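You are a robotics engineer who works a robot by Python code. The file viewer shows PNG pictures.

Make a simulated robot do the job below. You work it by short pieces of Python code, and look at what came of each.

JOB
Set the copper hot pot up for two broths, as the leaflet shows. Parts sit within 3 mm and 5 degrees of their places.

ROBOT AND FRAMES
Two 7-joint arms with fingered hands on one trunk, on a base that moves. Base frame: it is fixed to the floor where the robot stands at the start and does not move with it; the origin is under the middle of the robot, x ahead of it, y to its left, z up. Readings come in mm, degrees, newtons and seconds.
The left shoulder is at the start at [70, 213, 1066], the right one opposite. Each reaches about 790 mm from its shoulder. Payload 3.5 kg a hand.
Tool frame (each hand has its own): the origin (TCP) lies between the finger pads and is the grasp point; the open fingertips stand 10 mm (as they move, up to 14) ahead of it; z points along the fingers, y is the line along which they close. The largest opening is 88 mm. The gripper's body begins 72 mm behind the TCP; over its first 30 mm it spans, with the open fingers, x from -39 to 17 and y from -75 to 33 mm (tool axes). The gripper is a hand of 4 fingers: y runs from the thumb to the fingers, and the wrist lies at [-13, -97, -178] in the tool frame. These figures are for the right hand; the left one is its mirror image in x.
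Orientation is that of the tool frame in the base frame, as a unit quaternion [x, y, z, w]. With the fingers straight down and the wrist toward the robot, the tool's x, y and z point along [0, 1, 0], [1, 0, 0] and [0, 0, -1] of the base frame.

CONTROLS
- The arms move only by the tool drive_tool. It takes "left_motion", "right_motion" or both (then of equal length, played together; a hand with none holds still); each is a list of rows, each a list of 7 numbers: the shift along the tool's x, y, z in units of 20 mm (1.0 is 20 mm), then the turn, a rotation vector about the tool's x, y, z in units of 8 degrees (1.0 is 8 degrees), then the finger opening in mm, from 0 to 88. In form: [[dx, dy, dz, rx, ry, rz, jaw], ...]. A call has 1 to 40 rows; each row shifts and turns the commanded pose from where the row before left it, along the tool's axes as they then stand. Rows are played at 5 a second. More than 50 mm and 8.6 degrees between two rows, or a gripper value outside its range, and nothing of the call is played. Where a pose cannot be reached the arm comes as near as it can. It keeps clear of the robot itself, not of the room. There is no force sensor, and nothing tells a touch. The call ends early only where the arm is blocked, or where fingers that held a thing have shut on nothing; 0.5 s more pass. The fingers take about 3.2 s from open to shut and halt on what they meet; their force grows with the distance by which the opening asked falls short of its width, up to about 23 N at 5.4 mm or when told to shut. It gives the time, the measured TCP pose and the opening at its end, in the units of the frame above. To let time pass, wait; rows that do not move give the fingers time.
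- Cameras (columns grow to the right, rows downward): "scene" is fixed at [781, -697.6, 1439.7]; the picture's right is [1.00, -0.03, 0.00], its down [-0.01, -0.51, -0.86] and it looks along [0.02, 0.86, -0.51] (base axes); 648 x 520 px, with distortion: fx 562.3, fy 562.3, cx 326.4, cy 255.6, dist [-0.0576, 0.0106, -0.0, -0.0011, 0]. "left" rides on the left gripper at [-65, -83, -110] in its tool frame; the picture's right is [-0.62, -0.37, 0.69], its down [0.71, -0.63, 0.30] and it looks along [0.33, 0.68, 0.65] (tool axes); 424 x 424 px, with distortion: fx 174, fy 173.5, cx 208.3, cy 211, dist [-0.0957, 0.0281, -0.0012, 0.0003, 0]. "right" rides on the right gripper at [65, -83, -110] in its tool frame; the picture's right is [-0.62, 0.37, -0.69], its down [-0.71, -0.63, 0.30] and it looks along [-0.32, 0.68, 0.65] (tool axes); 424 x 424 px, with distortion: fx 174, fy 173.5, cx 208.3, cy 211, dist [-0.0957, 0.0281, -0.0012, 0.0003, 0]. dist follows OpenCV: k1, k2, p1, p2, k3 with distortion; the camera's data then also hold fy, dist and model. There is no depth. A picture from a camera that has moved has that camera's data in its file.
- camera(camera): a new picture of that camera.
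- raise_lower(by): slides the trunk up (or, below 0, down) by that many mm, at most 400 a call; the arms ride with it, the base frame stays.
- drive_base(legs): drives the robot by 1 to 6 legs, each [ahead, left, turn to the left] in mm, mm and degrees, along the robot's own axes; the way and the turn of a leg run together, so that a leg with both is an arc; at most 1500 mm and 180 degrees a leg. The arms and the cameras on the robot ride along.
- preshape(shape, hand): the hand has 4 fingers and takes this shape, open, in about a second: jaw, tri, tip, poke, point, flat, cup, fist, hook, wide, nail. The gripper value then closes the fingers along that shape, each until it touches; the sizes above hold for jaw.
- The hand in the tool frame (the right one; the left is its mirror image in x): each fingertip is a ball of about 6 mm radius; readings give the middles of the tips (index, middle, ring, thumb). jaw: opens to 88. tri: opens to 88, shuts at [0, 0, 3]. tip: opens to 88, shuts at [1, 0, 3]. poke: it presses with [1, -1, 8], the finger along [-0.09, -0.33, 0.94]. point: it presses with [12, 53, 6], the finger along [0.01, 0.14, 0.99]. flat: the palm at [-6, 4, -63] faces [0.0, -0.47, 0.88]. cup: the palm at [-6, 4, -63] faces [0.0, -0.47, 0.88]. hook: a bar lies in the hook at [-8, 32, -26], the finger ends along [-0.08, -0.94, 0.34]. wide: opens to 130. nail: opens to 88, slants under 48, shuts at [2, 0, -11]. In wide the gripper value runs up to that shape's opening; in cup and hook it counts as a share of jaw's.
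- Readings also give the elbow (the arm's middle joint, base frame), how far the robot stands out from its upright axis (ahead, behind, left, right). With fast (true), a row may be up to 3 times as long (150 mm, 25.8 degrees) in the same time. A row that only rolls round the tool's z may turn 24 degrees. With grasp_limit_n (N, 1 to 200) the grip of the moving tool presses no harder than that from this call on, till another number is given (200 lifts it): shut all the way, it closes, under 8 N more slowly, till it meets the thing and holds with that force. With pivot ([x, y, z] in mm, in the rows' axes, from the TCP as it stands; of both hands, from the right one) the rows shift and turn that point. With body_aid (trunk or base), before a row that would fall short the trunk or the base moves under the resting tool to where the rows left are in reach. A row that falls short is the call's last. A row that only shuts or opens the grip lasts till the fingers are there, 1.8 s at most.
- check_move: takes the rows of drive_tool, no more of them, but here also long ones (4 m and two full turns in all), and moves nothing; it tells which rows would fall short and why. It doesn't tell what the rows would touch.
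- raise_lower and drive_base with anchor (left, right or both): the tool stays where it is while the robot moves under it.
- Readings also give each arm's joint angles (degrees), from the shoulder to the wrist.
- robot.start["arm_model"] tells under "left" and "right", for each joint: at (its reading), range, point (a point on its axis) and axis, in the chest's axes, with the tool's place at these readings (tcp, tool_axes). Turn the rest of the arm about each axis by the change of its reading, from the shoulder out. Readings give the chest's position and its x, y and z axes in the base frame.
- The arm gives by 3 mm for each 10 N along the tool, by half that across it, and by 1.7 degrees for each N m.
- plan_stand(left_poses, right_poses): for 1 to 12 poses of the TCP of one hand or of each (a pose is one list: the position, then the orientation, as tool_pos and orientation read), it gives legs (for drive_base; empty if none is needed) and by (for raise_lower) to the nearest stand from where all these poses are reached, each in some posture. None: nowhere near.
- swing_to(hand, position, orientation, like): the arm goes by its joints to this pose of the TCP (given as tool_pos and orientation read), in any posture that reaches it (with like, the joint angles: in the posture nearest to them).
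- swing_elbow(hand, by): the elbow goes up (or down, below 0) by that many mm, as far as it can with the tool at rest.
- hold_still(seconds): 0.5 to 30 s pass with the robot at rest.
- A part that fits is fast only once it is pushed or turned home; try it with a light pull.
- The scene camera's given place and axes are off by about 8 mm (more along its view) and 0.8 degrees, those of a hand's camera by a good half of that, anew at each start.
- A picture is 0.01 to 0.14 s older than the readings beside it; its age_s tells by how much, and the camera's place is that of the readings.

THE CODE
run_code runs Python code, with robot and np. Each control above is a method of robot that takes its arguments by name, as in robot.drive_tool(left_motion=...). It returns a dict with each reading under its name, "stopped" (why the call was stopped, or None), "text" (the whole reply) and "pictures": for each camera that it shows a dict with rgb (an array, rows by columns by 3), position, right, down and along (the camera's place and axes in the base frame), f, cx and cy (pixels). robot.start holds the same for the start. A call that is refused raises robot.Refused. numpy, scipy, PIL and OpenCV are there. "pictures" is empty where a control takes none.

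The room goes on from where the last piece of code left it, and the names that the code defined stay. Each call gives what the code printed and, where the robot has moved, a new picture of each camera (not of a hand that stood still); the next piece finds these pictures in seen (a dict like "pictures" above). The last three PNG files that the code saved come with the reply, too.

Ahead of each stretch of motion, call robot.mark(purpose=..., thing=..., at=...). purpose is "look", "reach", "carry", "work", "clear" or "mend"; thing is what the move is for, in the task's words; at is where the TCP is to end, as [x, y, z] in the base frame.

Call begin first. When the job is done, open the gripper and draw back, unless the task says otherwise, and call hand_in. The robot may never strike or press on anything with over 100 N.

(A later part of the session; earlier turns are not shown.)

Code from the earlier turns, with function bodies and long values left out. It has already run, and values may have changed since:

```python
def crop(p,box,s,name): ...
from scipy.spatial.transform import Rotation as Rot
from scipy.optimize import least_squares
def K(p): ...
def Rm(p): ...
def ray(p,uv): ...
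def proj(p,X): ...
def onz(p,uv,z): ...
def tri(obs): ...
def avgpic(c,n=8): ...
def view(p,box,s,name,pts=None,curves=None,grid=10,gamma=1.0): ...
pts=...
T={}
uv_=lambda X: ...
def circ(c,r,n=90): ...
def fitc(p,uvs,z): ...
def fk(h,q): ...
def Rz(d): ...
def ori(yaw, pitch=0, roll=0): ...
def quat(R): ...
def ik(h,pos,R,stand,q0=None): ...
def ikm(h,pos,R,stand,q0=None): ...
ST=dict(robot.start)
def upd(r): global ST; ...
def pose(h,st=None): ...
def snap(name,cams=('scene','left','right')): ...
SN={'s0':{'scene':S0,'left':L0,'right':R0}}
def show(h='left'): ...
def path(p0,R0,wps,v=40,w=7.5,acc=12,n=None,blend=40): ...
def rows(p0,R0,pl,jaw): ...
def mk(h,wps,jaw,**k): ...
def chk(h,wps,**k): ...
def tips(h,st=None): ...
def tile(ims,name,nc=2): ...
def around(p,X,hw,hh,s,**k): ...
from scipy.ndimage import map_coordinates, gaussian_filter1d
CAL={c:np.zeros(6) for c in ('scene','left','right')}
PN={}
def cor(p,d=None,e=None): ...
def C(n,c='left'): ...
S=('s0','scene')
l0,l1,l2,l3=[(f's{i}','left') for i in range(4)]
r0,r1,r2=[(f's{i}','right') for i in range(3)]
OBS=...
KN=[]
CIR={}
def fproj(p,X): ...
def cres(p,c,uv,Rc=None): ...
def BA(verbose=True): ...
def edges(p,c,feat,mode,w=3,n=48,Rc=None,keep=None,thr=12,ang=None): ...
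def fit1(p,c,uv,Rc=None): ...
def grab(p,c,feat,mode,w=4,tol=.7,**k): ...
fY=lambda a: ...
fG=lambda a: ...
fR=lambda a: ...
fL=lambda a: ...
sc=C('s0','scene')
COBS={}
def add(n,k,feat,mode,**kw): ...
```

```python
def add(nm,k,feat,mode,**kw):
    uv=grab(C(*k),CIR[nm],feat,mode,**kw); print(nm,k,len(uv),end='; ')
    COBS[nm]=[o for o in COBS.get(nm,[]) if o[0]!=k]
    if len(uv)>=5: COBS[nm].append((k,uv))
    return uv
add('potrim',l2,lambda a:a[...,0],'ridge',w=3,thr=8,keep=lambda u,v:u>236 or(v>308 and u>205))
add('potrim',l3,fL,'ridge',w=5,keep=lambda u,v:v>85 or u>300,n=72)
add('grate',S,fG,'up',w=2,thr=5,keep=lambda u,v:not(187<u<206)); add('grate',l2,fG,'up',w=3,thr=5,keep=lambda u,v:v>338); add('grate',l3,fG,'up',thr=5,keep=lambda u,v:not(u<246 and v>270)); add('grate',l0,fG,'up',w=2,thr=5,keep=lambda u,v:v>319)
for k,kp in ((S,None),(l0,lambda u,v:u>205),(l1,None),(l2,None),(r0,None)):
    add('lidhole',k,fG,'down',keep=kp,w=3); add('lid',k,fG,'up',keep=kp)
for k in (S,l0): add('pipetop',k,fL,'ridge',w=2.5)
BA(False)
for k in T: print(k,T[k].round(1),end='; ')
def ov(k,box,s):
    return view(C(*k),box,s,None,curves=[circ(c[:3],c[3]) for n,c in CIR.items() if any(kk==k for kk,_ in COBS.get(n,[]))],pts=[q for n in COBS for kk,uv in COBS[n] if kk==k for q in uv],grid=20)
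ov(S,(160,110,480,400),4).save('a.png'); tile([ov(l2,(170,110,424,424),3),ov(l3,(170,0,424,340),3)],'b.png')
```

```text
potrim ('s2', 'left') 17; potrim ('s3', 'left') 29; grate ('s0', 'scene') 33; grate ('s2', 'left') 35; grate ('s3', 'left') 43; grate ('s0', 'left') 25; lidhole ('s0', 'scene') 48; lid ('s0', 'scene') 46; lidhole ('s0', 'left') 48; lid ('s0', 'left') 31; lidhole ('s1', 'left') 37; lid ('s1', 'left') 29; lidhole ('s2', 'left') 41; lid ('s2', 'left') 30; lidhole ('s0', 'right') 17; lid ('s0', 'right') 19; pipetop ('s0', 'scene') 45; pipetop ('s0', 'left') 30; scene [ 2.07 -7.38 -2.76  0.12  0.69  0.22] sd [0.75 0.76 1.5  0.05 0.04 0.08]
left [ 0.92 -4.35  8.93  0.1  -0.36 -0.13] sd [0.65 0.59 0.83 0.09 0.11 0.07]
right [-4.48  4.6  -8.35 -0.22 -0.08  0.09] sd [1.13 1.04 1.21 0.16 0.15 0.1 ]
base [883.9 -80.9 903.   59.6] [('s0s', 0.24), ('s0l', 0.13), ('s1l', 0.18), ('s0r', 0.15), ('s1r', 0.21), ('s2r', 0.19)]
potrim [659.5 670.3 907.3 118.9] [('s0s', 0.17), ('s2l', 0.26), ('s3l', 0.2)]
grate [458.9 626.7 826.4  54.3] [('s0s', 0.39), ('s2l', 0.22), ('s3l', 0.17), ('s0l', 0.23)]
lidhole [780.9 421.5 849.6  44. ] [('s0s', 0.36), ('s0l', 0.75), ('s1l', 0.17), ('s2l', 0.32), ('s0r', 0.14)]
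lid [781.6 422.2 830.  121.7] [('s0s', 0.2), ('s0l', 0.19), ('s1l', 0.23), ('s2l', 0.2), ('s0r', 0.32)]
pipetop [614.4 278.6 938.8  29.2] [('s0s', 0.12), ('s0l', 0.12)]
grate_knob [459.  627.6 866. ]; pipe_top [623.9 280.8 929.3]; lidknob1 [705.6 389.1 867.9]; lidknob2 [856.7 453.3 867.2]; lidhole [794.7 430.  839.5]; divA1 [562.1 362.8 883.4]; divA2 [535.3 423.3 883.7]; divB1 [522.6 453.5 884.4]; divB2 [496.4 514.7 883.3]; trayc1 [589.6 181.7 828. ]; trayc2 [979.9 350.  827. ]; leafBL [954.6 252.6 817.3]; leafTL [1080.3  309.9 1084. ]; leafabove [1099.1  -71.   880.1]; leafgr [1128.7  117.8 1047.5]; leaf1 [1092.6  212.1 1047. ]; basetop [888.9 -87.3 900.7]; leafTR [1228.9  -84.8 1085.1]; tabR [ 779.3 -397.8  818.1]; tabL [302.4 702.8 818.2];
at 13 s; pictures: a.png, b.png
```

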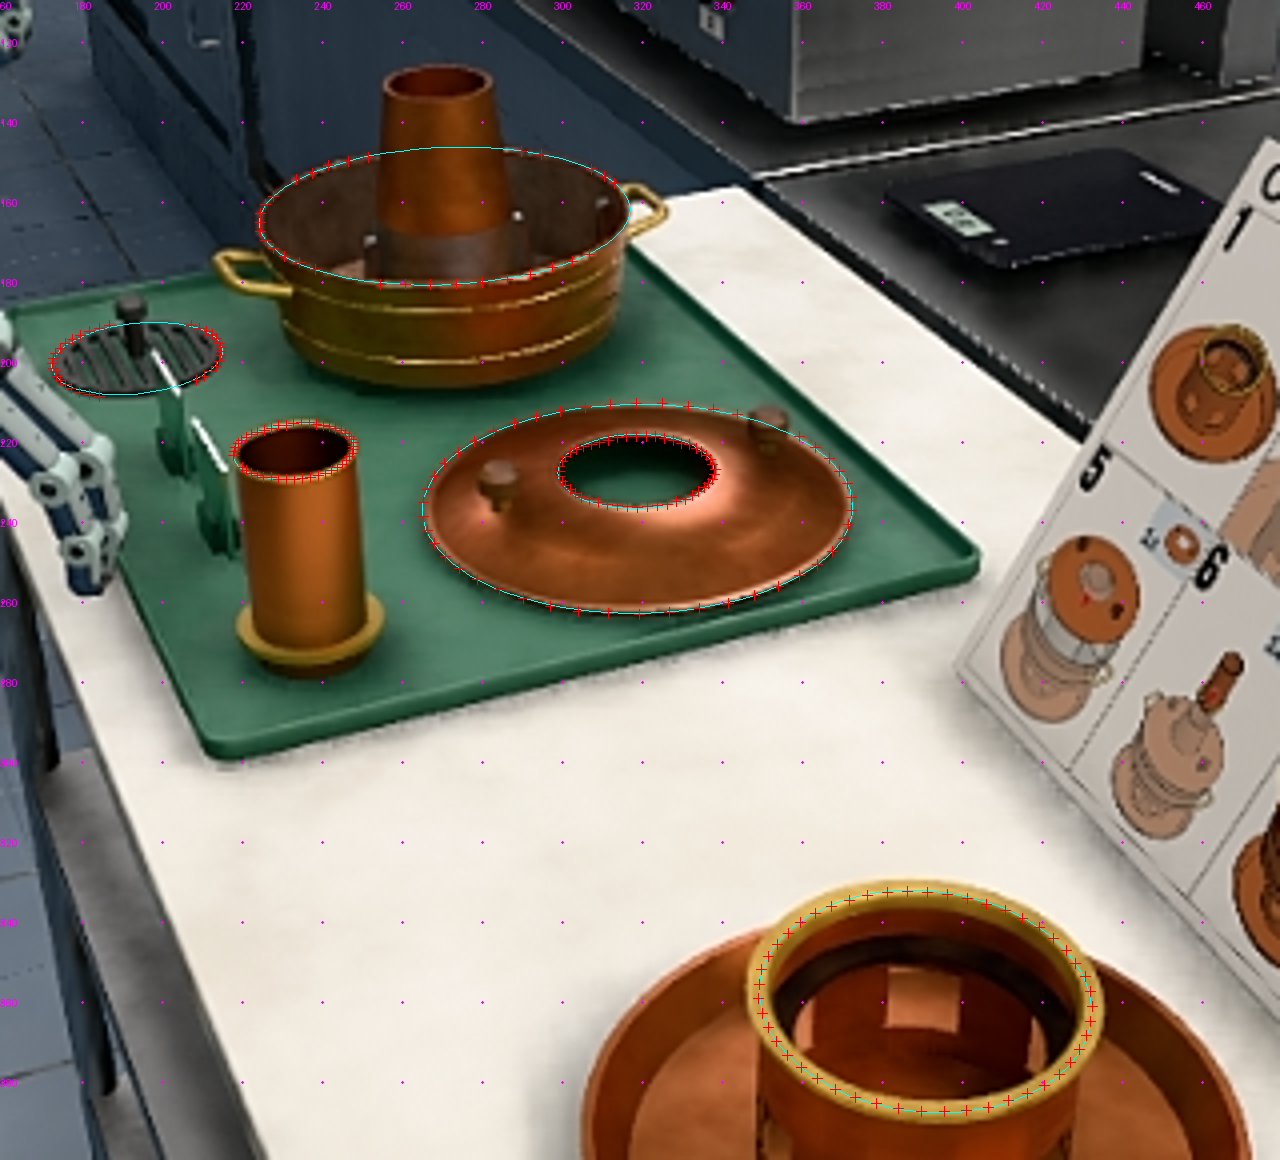

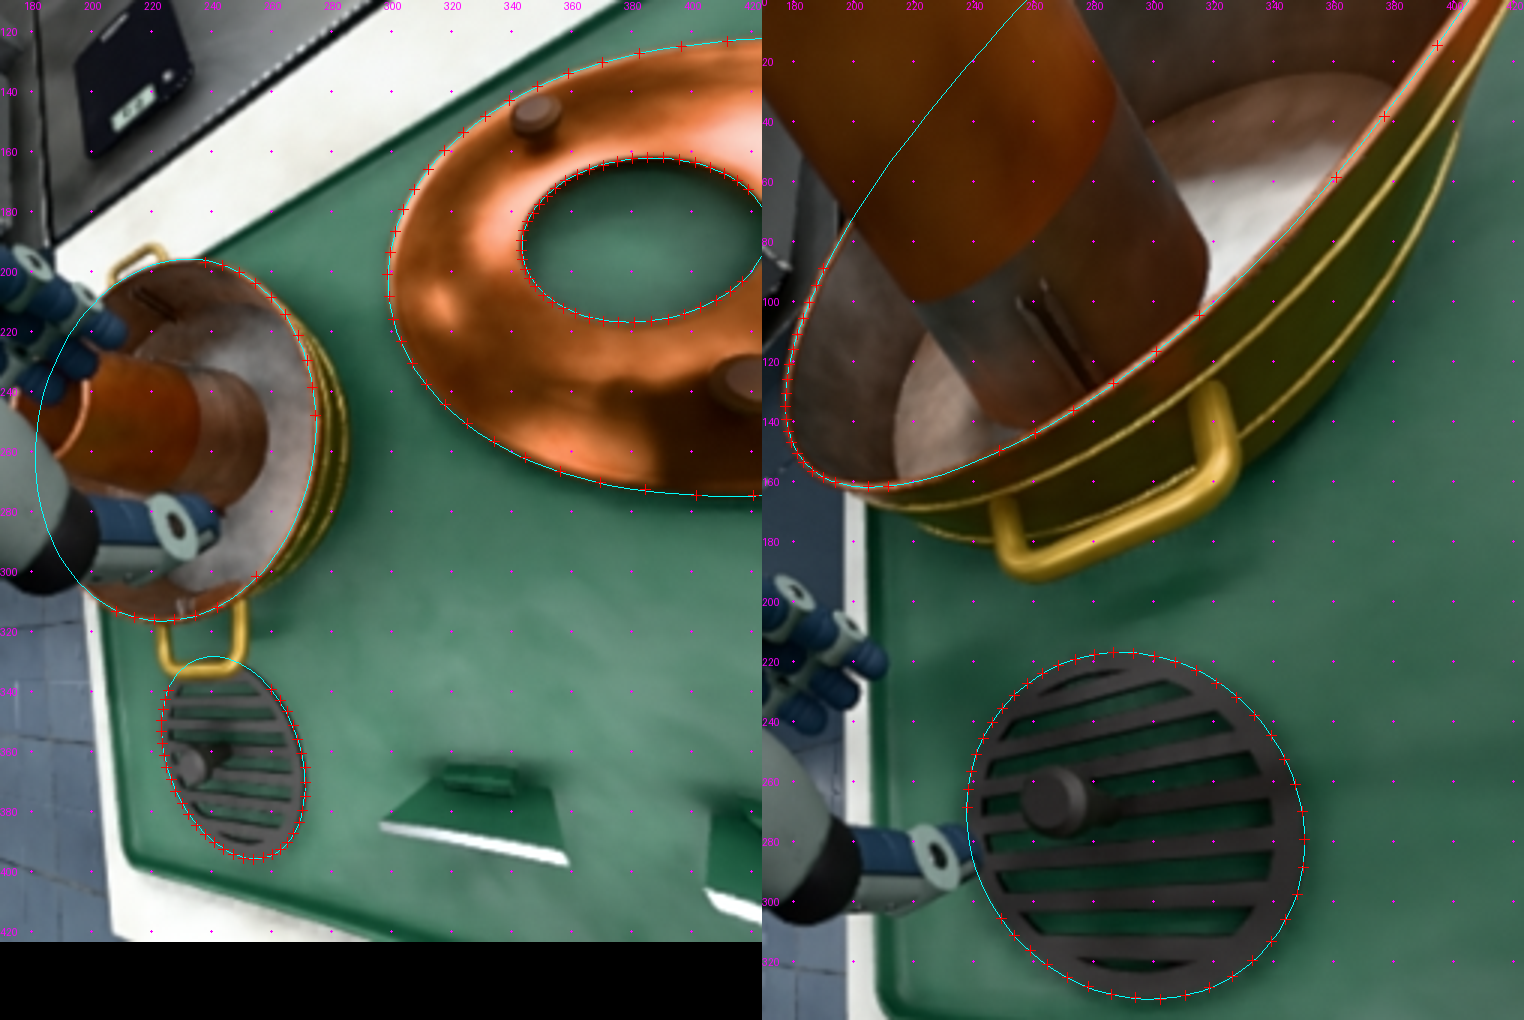

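```python
def go(wps,jaw,purpose,thing,h='left',extra=None,lim=None,**k):
    m=mk(h,wps,jaw,**k)+(extra or [])
    t=robot.check_move(**{h+'_motion':m})['text'].split('\n')[0]
    if 'every row' not in t: raise RuntimeError(t)
    robot.mark(purpose=purpose,thing=thing,at=[float(round(a,1)) for a in wps[-1][0]])
    r=upd(robot.drive_tool(**{h+'_motion':m},**({'grasp_limit_n':lim} if lim else {}))); show(h)
    x=[l for l in r['text'].split('\n') if l.split(':')[0] not in robot.start]
    if x: print(x)
    return r
def grip(j,h='left',n=1,lim=None):
    r=upd(robot.drive_tool(**{h+'_motion':[[0,0,0,0,0,0,j]]*n},**({'grasp_limit_n':lim} if lim else {}))); show(h); print(ST[h+'_fingertips']); return r
go([([460.2,626.5,888],ori(52)),([460.2,626.5,861.5],ori(52))],42,'reach','grate',v=20,acc=8,blend=15)
snap('s4',('scene','left'))
around(C('s4'),T['grate_knob'],80,80,6,pts=list(tips('left'))+[T['grate_knob']],curves=[circ(CIR['grate'][:3],54.3)],gamma=.7).save('a.png')
grip(0,lim=15)
snap('s5',('scene','left'))
around(C('s5'),T['grate_knob'],80,80,6,pts=list(tips('left'))+[T['grate_knob']],curves=[circ(CIR['grate'][:3],54.3)],gamma=.7).save('b.png')
```

```text
left [460.7 625.4 861.9] yaw,pitch,roll [52.19 -0.04  0.11] w 41.8 q [145.2, 92.6, -120.3, 75.4, -65.3, 33.2, 0.1] t 14.9
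["left joints allow a turn about the tool's z of: [40.0, -140.0]"]
left [460.7 625.3 861.6] yaw,pitch,roll [52.19 -0.04  0.11] w 12.8 q [145.2, 92.7, -120.3, 75.4, -65.3, 33.2, 0.0] t 16.9
[[-5.3, 10.4, 3.2], [9.6, 12.3, 2.8], [22.9, 5.6, -0.1], [-0.4, -14.1, 2.2]]
at 17 s; pictures: scene, left, a.png, b.png
```

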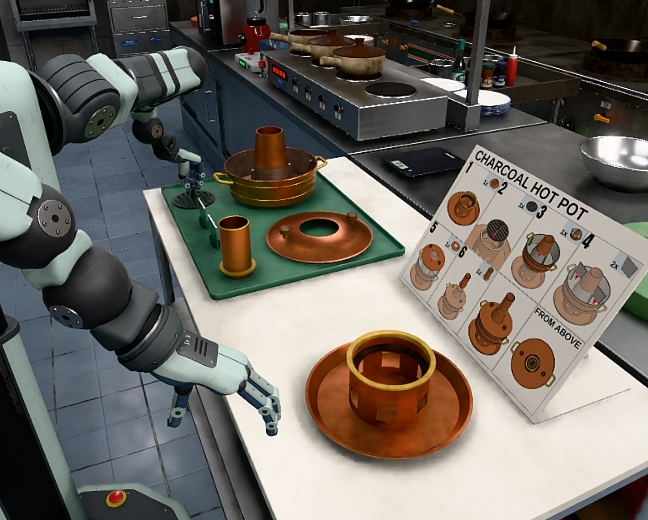

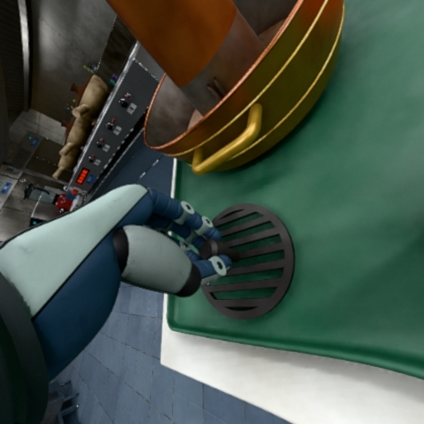

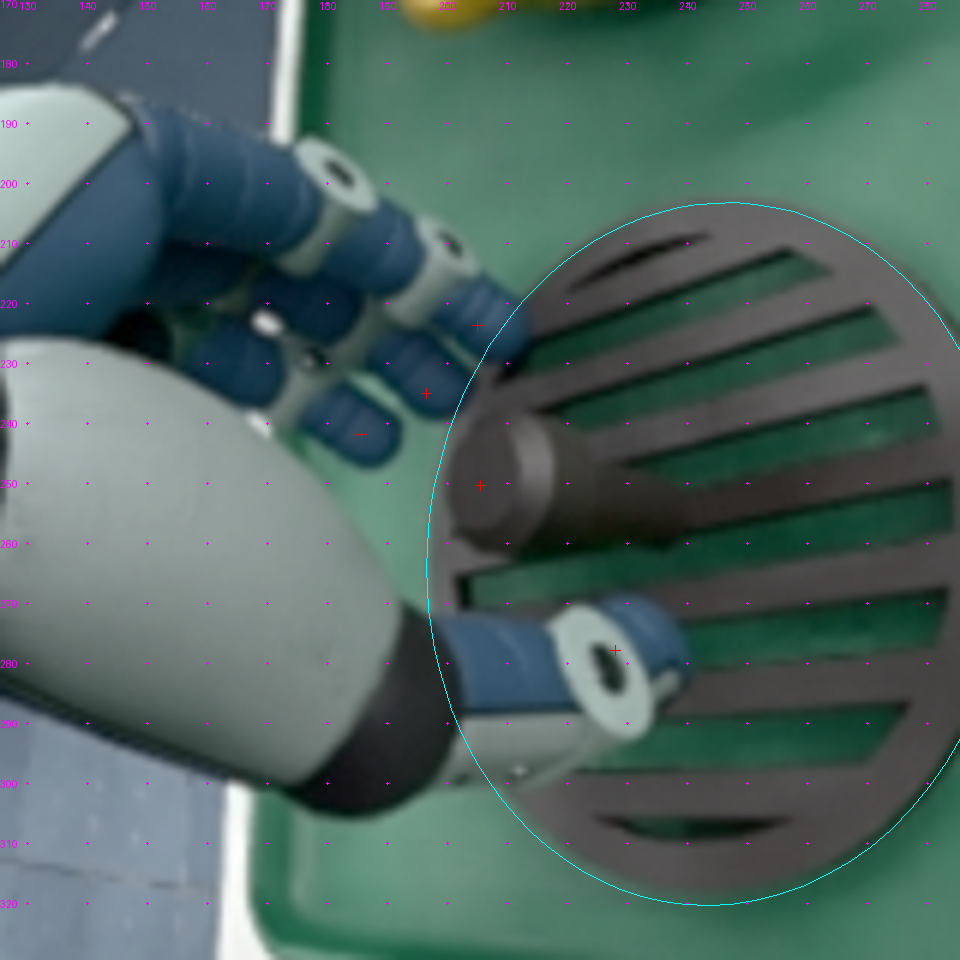

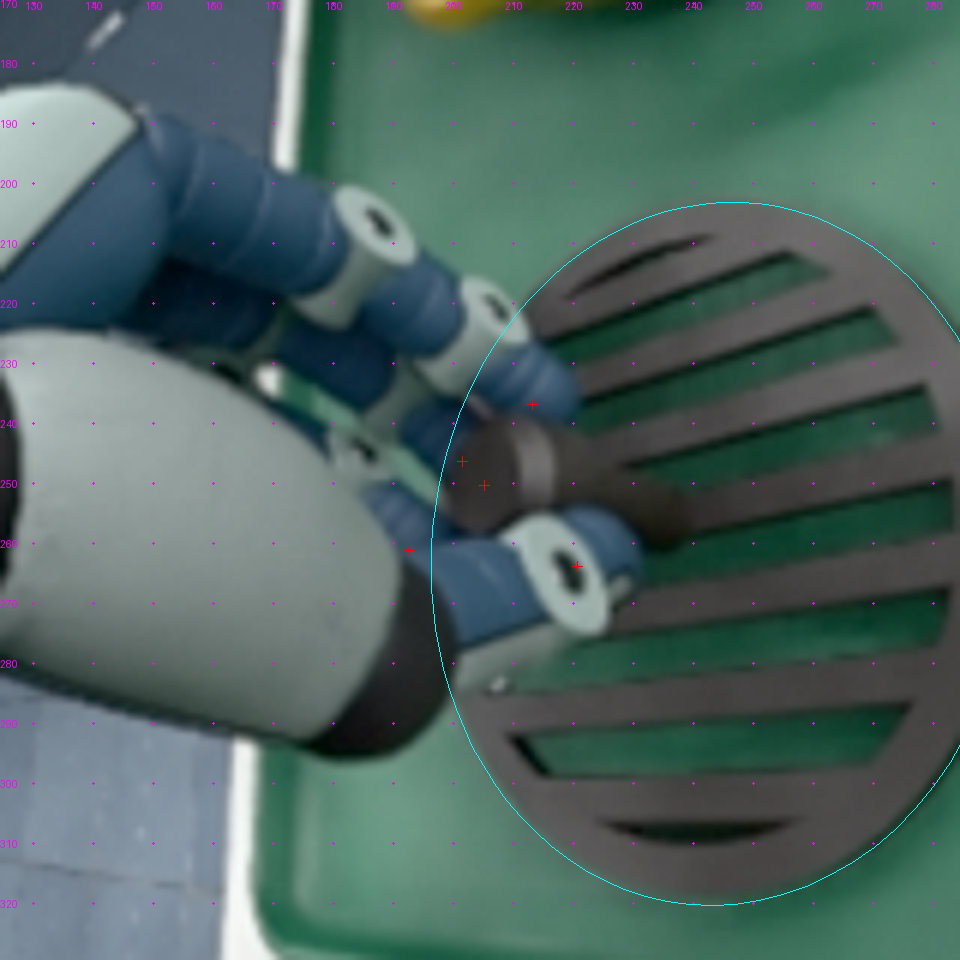

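```python
for z in (890,893,896):
    print(z,[uv_(onz(C('s3'),q,z)) for q in [(262,188),(290,178),(317,164)]],[uv_(onz(C('s2'),q,z)) for q in [(228,333),(246,332)]])
a,b=onz(C('s3'),[(245,290),(339,282)],827); print('bars',np.degrees(np.arctan2(*(a-b)[[1,0]])))
a,b=onz(C('s3'),[(263,311),(327,310.5)],827); print('bars',np.degrees(np.arctan2(*(a-b)[[1,0]])))
Bc=CIR['base'][:3].copy(); sc=C('s0','scene')
def oncyl(p,uv,c,r,far=False):
    d=ray(p,uv);o=p['position'];oo=(o-c)[:2];A=d[:2]@d[:2];Bq=oo@d[:2];D=np.sqrt(max(0,Bq*Bq-A*(oo@oo-r*r)));X=o+d*((-Bq+(D if far else -D))/A)
    return np.round([np.degrees(np.arctan2(X[1]-c[1],X[0]-c[0])),X[2]],1)
g=lambda x,y:(290+x/6-.5,315+y/6-.5)
print([oncyl(sc,g(*q),Bc,58.5) for q in [(523,547),(643,553),(516,630),(637,640)]])
print([oncyl(sc,g(*q),Bc,56,True) for q in [(553,260),(660,265),(600,172)]])
view(C('s2','right'),(60,55,200,185),8,'a.png',curves=[circ(Bc,56),circ(Bc,63),circ([*Bc[:2],880],56)],gamma=.7)
```

```text
890 [array([726.2, 374.3, 890. ]), array([724.3, 351.8, 890. ]), array([725.9, 332.6, 890. ])] [array([724.5, 374.6, 890. ]), array([724.6, 336.1, 890. ])]
893 [array([724.2, 373. , 893. ]), array([722.3, 351.2, 893. ]), array([723.9, 332.5, 893. ])] [array([724.9, 372.2, 893. ]), array([725., 334., 893.])]
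896 [array([722.2, 371.8, 896. ]), array([720.4, 350.6, 896. ]), array([722. , 332.4, 896. ])] [array([725.3, 369.7, 896. ]), array([725.4, 332. , 896. ])]
bars 113.57984060471203
bars 113.85131068316547
[array([-113.5,  863.2]), array([-86.1, 865.5]), array([-113.9,  835.3]), array([-85.6, 836.5])]
[array([ 95.3, 854.7]), array([ 66.6, 856.3]), array([ 84.4, 884.3])]
at 17 s; pictures: a.png
```

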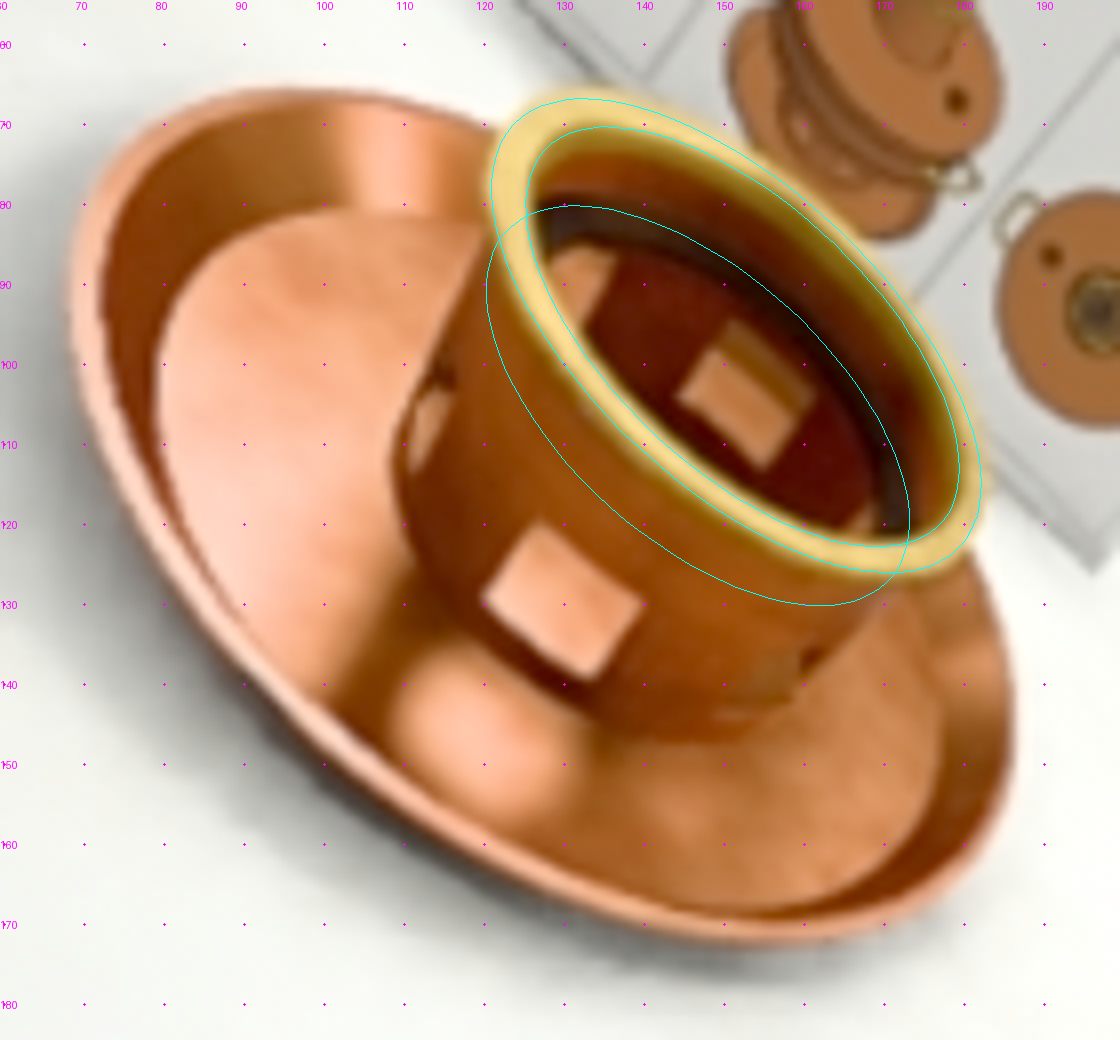

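```python
p,R=pose('left'); gofs=R.T@(np.array([459,627.0,826.4])-p); print(gofs)
Rg=ori(48.8); tg=np.array([*Bc[:2],920])-Rg@gofs
go([([446,617,905],ori(52.2)),([450,612,975],ori(54)),([690,490,1010],ori(52)),([840,240,1010],ori(50)),(tg+[0,0,35],Rg),(tg,Rg)],0,'carry','grate',v=36,acc=9,blend=45)
snap('s6'); print(ST['left_fingertips'])
p,R=pose('left'); gc=p+R@gofs
tile([around(C('s6',c),gc,hw,hw,s,curves=[circ(gc,54.3),circ(Bc,59.6)],gamma=.7) for c,hw,s in (('left',80,4.5),('scene',60,6),('right',50,7))],'a.png')
```

```text
[ 2.3186596   0.32363033 35.20424805]
left [883.8 -83.2 956.8] yaw,pitch,roll [48.78  0.19 -0.17] w 11.8 q [119.0, -14.1, 5.5, 81.5, 41.2, -28.8, 67.1] t 24.7
["left joints allow a turn about the tool's z of: [200.0, -70.0]"]
[[-3.9, 11.8, 3.2], [9.6, 12.3, 2.8], [22.9, 5.6, -0.1], [-0.1, -12.8, 1.2]]
at 25 s; pictures: scene, left, a.png
```

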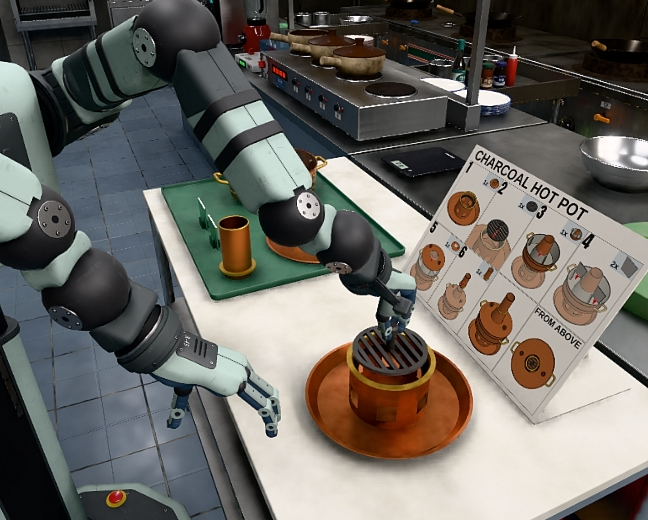

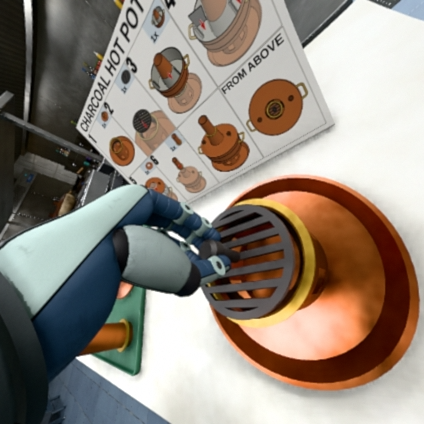

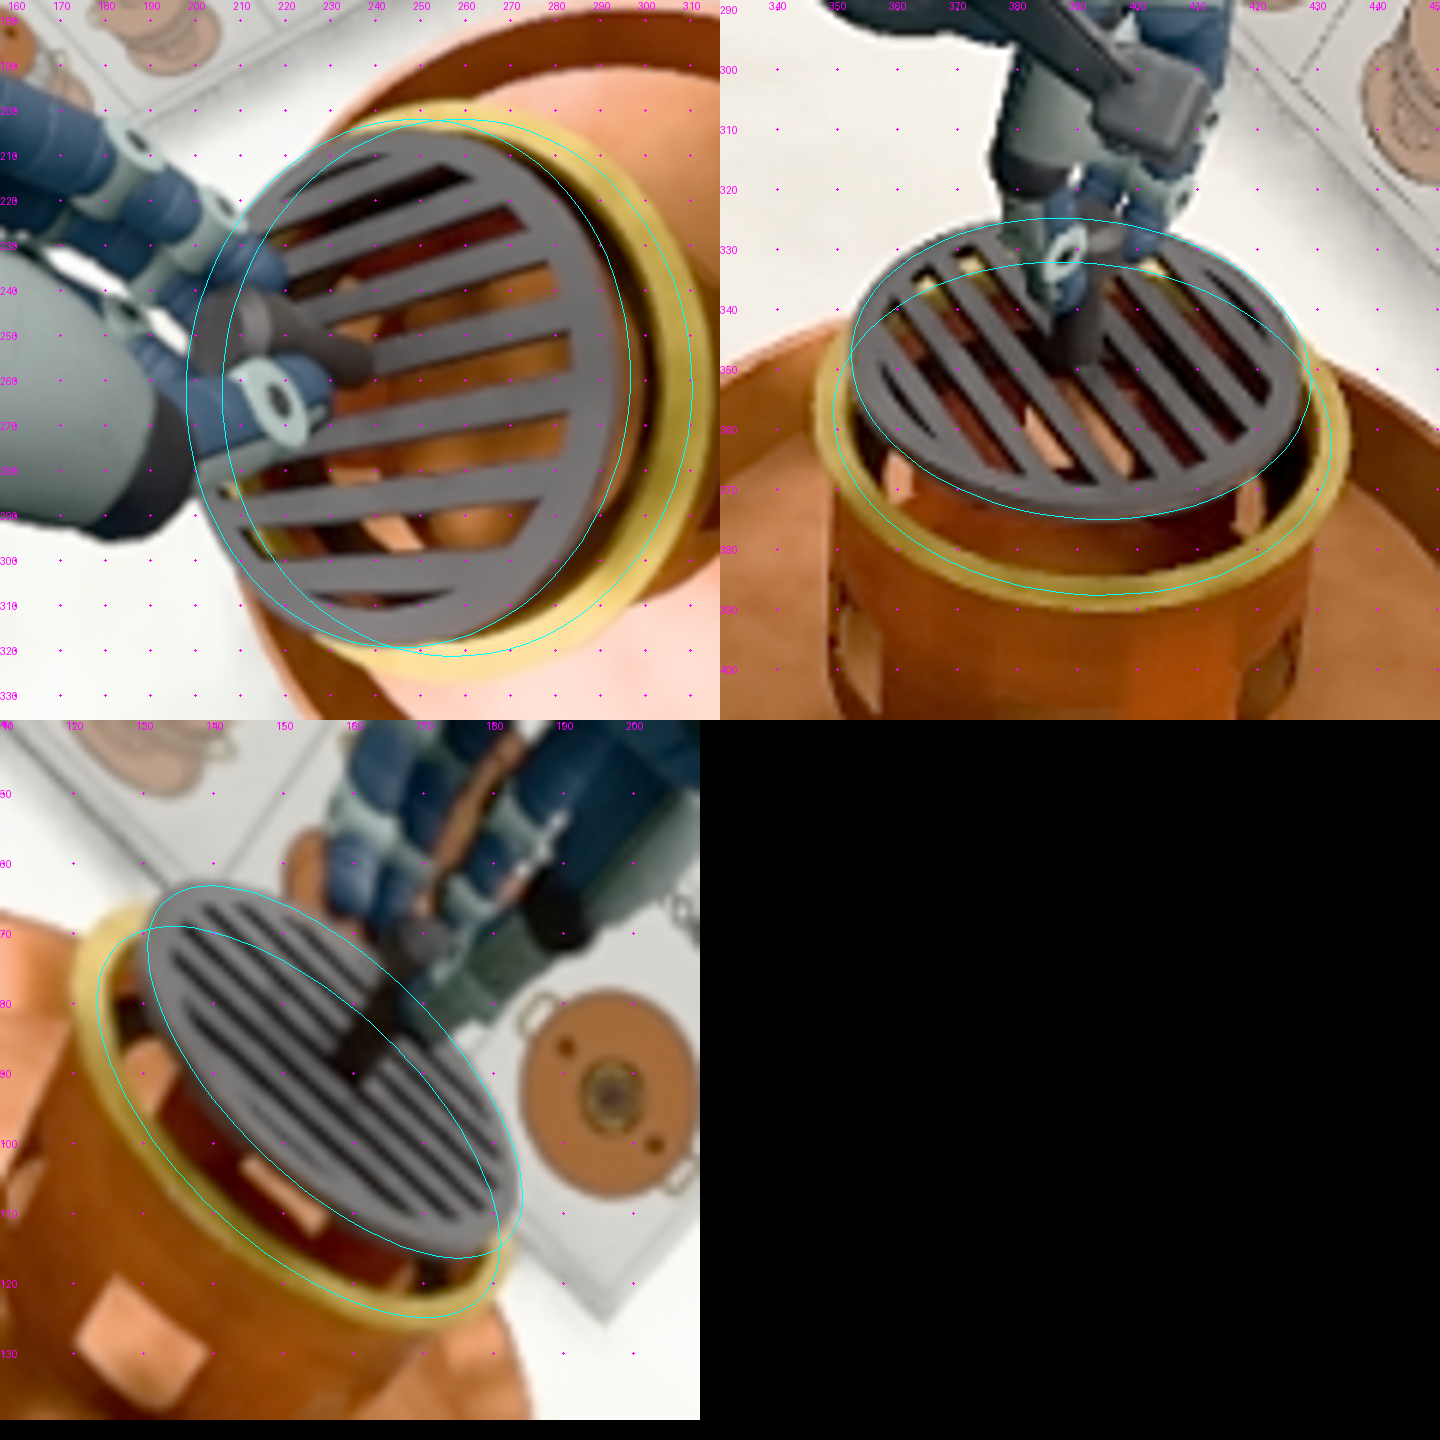

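```python
view(C('s6'),(70,0,340,200),5,'b.png',grid=0)
p,R=pose('left')
go([(p+[2.3,-0.3,-8],Rg),(p+[2.3,-0.3,-34.5],Rg)],0,'carry','grate',v=7,acc=4,blend=3)
snap('s7'); print(ST['left_fingertips'])
p,R=pose('left'); gc=p+R@gofs
tile([around(C('s7',c),gc,hw,hw,s,curves=[circ(gc,54.3),circ(Bc,59.6)],gamma=.7) for c,hw,s in (('left',80,4.5),('scene',60,6),('right',50,7))],'a.png')
```

```text
left [885.8 -83.2 922.4] yaw,pitch,roll [48.78  0.19 -0.17] w 12.8 q [113.2, -14.2, 4.5, 77.8, 41.0, -27.1, 68.1] t 26.6
["left joints allow a turn about the tool's z of: [190.0, -60.0]"]
[[-3.9, 11.8, 3.2], [9.0, 11.4, 3.5], [22.9, 5.6, -0.1], [-0.6, -13.9, 2.1]]
at 27 s; pictures: scene, left, b.png, a.png
```

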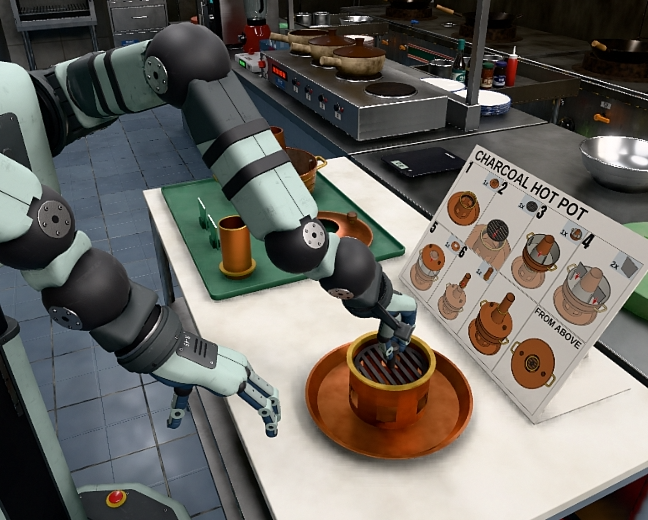

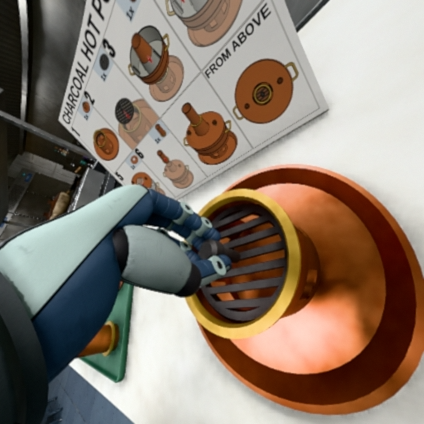

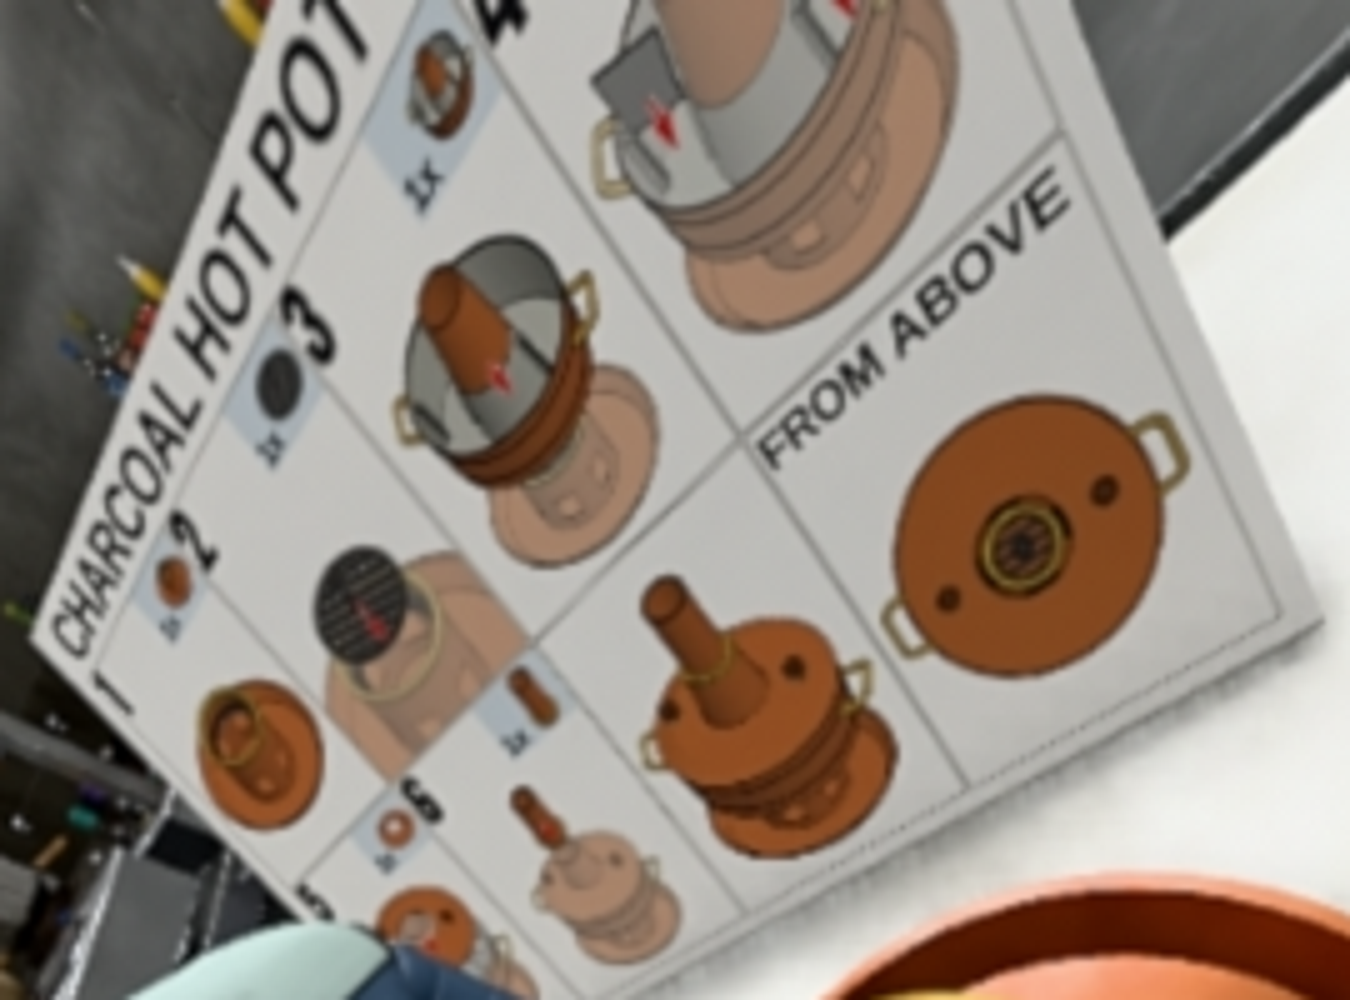

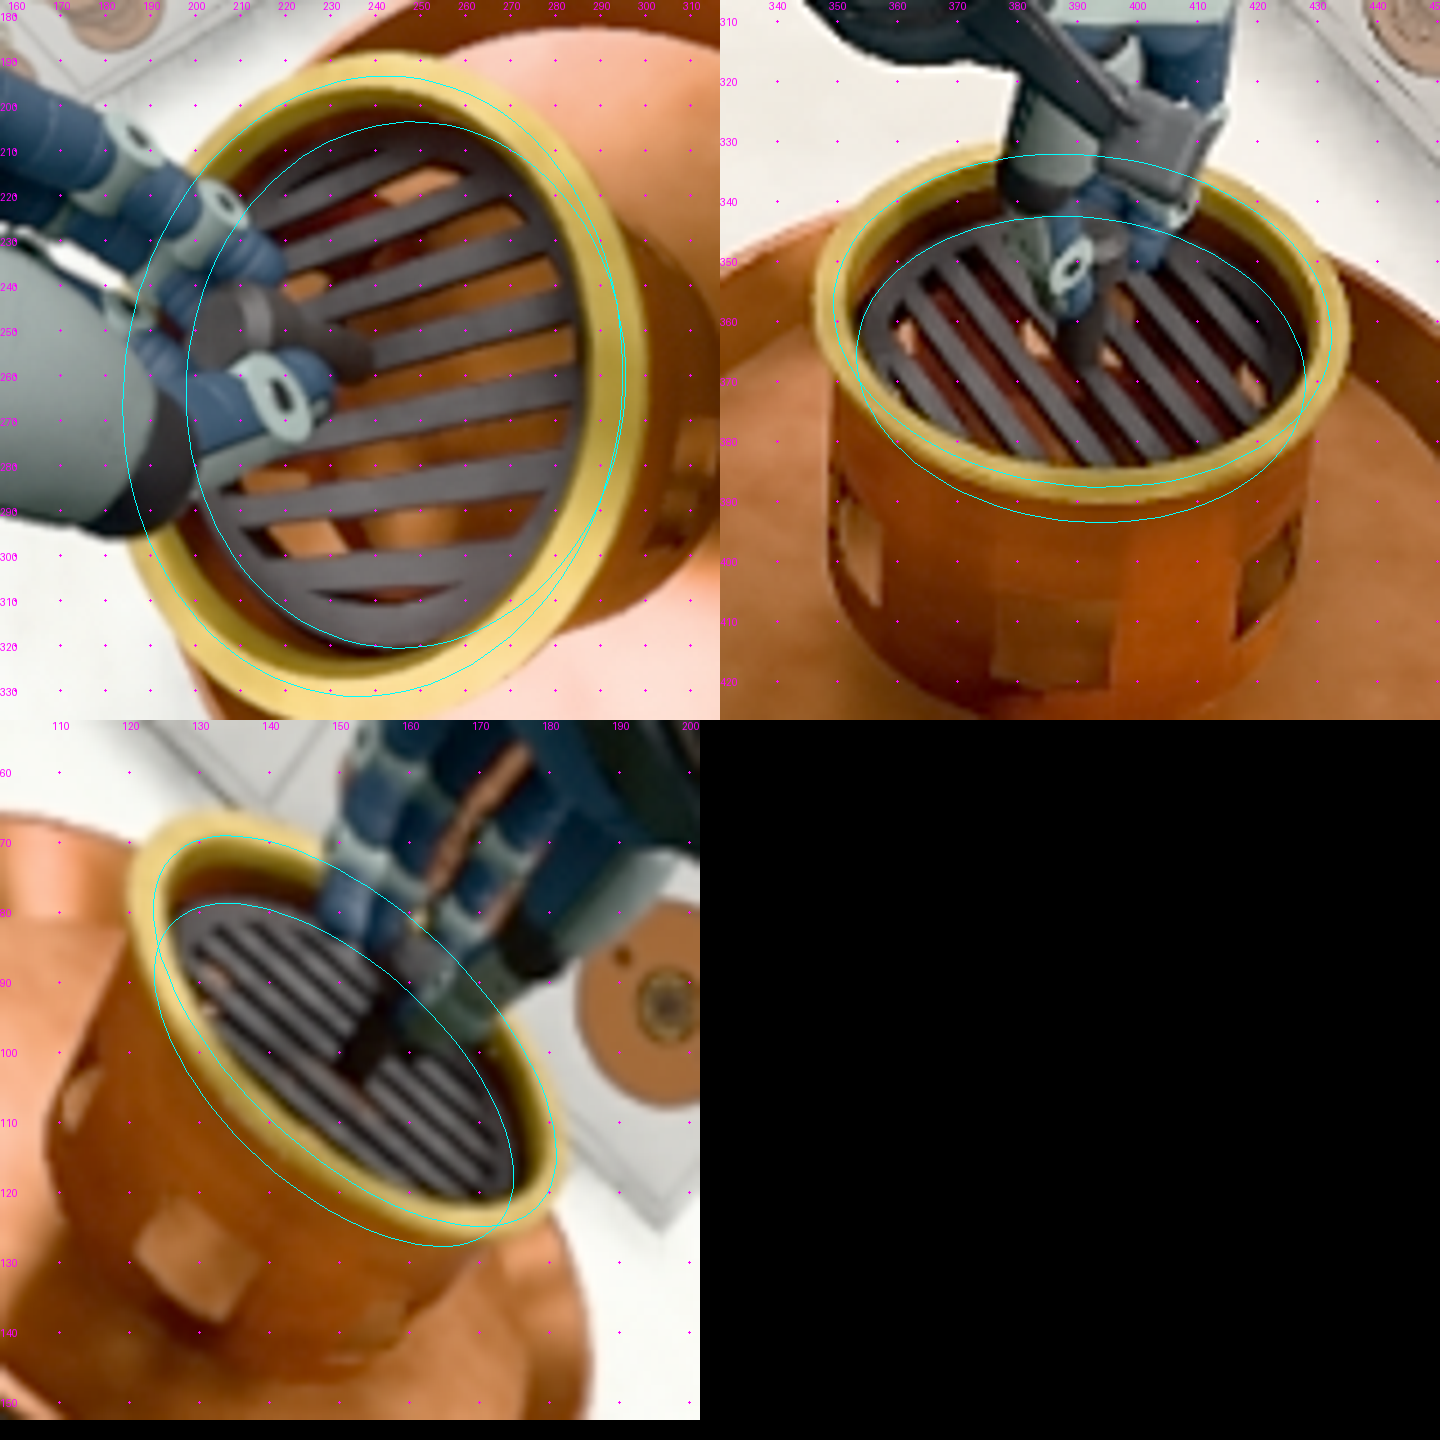

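```python
l4,l6,l7=('s4','left'),('s6','left'),('s7','left')
add('potrim',l4,fL,'ridge',w=5,keep=lambda u,v:v>100 or u>250,n=72)
add('grate',l4,fG,'up',thr=5,keep=lambda u,v:u>216)
OBS['grate_knob'].append((l4,(206.3,249.3)))
OBS['leafabove'].append((l6,(70+1022/5-.5,545/5-.5)))
OBS['leafgr'].append((l6,(70+279/5-.5,384/5-.5)))
OBS['leaf1'].append((l6,(70+173/5-.5,581/5-.5)))
OBS['leafTL'].append((l6,(70+28/5-.5,638/5-.5)))
OBS['lidknob2'].append((l2,(348.2,146.6)))
add('base',l7,fY,'ridge',w=9,keep=lambda u,v:v<213 or v>300 or u>230)
BA(False)
sc=C('s0','scene'); pc=CIR['potrim'][:3]
ch=[(255.8,130.5),(262,134.2),(270,134.6),(278,133.2),(282.2,129.8),(277,126.5),(269,125.9),(260,127.3)]
for z in (985,990,995): print(z,fitc(sc,ch,z)[:2],fitc(C('s2'),[(198,238),(198,246),(195,255),(188.5,261.5),(174.5,243)],z)[:2])
def sil(p,uv,c):
    d=ray(p,uv);o=p['position'];t=((c-o)[:2]@d[:2])/(d[:2]@d[:2]);X=o+t*d; return np.round([np.linalg.norm((X-c)[:2]),X[2]],1).tolist()
print([sil(sc,q,pc) for q in [(255.2,132),(282.9,131),(254.3,147),(285.3,146),(253.5,165),(287.6,163)]])
print([sil(C('s3'),q,pc) for q in [(171,34),(198,72),(272,1),(297,48),(244,132),(316,80)]])
view(C('s4'),(90,0,360,190),5,'a.png',curves=[circ(pc,118.9),circ([*pc[:2],907],41),circ([*pc[:2],950],38)],gamma=.6)
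view(C('s3'),(220,60,320,150),12,'b.png',gamma=.6)
```

```text
potrim ('s4', 'left') 21; grate ('s4', 'left') 32; base ('s7', 'left') 28; scene [ 1.78 -7.53 -1.56  0.12  0.69  0.24] sd [0.68 0.74 1.24 0.05 0.04 0.07]
left [ 0.74 -3.99  9.    0.06 -0.42 -0.1 ] sd [0.56 0.53 0.73 0.08 0.08 0.06]
right [-4.31  4.43 -8.54 -0.23 -0.07  0.12] sd [1.14 1.05 1.18 0.15 0.15 0.1 ]
base [883.5 -80.8 903.5  59.6] [('s0s', 0.26), ('s0l', 0.12), ('s1l', 0.17), ('s0r', 0.15), ('s1r', 0.2), ('s2r', 0.2), ('s7l', 0.25)]
potrim [659.5 670.2 907.2 118.8] [('s0s', 0.17), ('s2l', 0.26), ('s3l', 0.19), ('s4l', 0.16)]
grate [459.1 626.5 826.3  54.3] [('s0s', 0.39), ('s2l', 0.21), ('s3l', 0.17), ('s0l', 0.23), ('s4l', 0.33)]
lidhole [780.7 421.3 849.8  44. ] [('s0s', 0.37), ('s0l', 0.75), ('s1l', 0.17), ('s2l', 0.33), ('s0r', 0.14)]
lid [781.4 422.  830.2 121.6] [('s0s', 0.19), ('s0l', 0.2), ('s1l', 0.23), ('s2l', 0.2), ('s0r', 0.32)]
pipetop [614.4 278.6 938.8  29.2] [('s0s', 0.12), ('s0l', 0.12)]
985 (array([656.9, 693.8]), np.float64(34.2)) (array([658.6, 679.2]), np.float64(33.5))
990 (array([658.2, 678.8]), np.float64(33.9)) (array([658.2, 672.7]), np.float64(32.6))
995 (array([659.6, 663.7]), np.float64(33.5)) (array([657.8, 666.1]), np.float64(31.8))
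[[35.1, 989.8], [34.1, 989.6], [39.9, 950.8], [38.5, 950.1], [45.2, 902.5], [42.7, 903.9]]
[[36.1, 980.2], [40.8, 942.1], [41.3, 932.1], [46.9, 886.2], [48.7, 845.7], [53.1, 842.1]]
at 27 s; pictures: a.png, b.png
```

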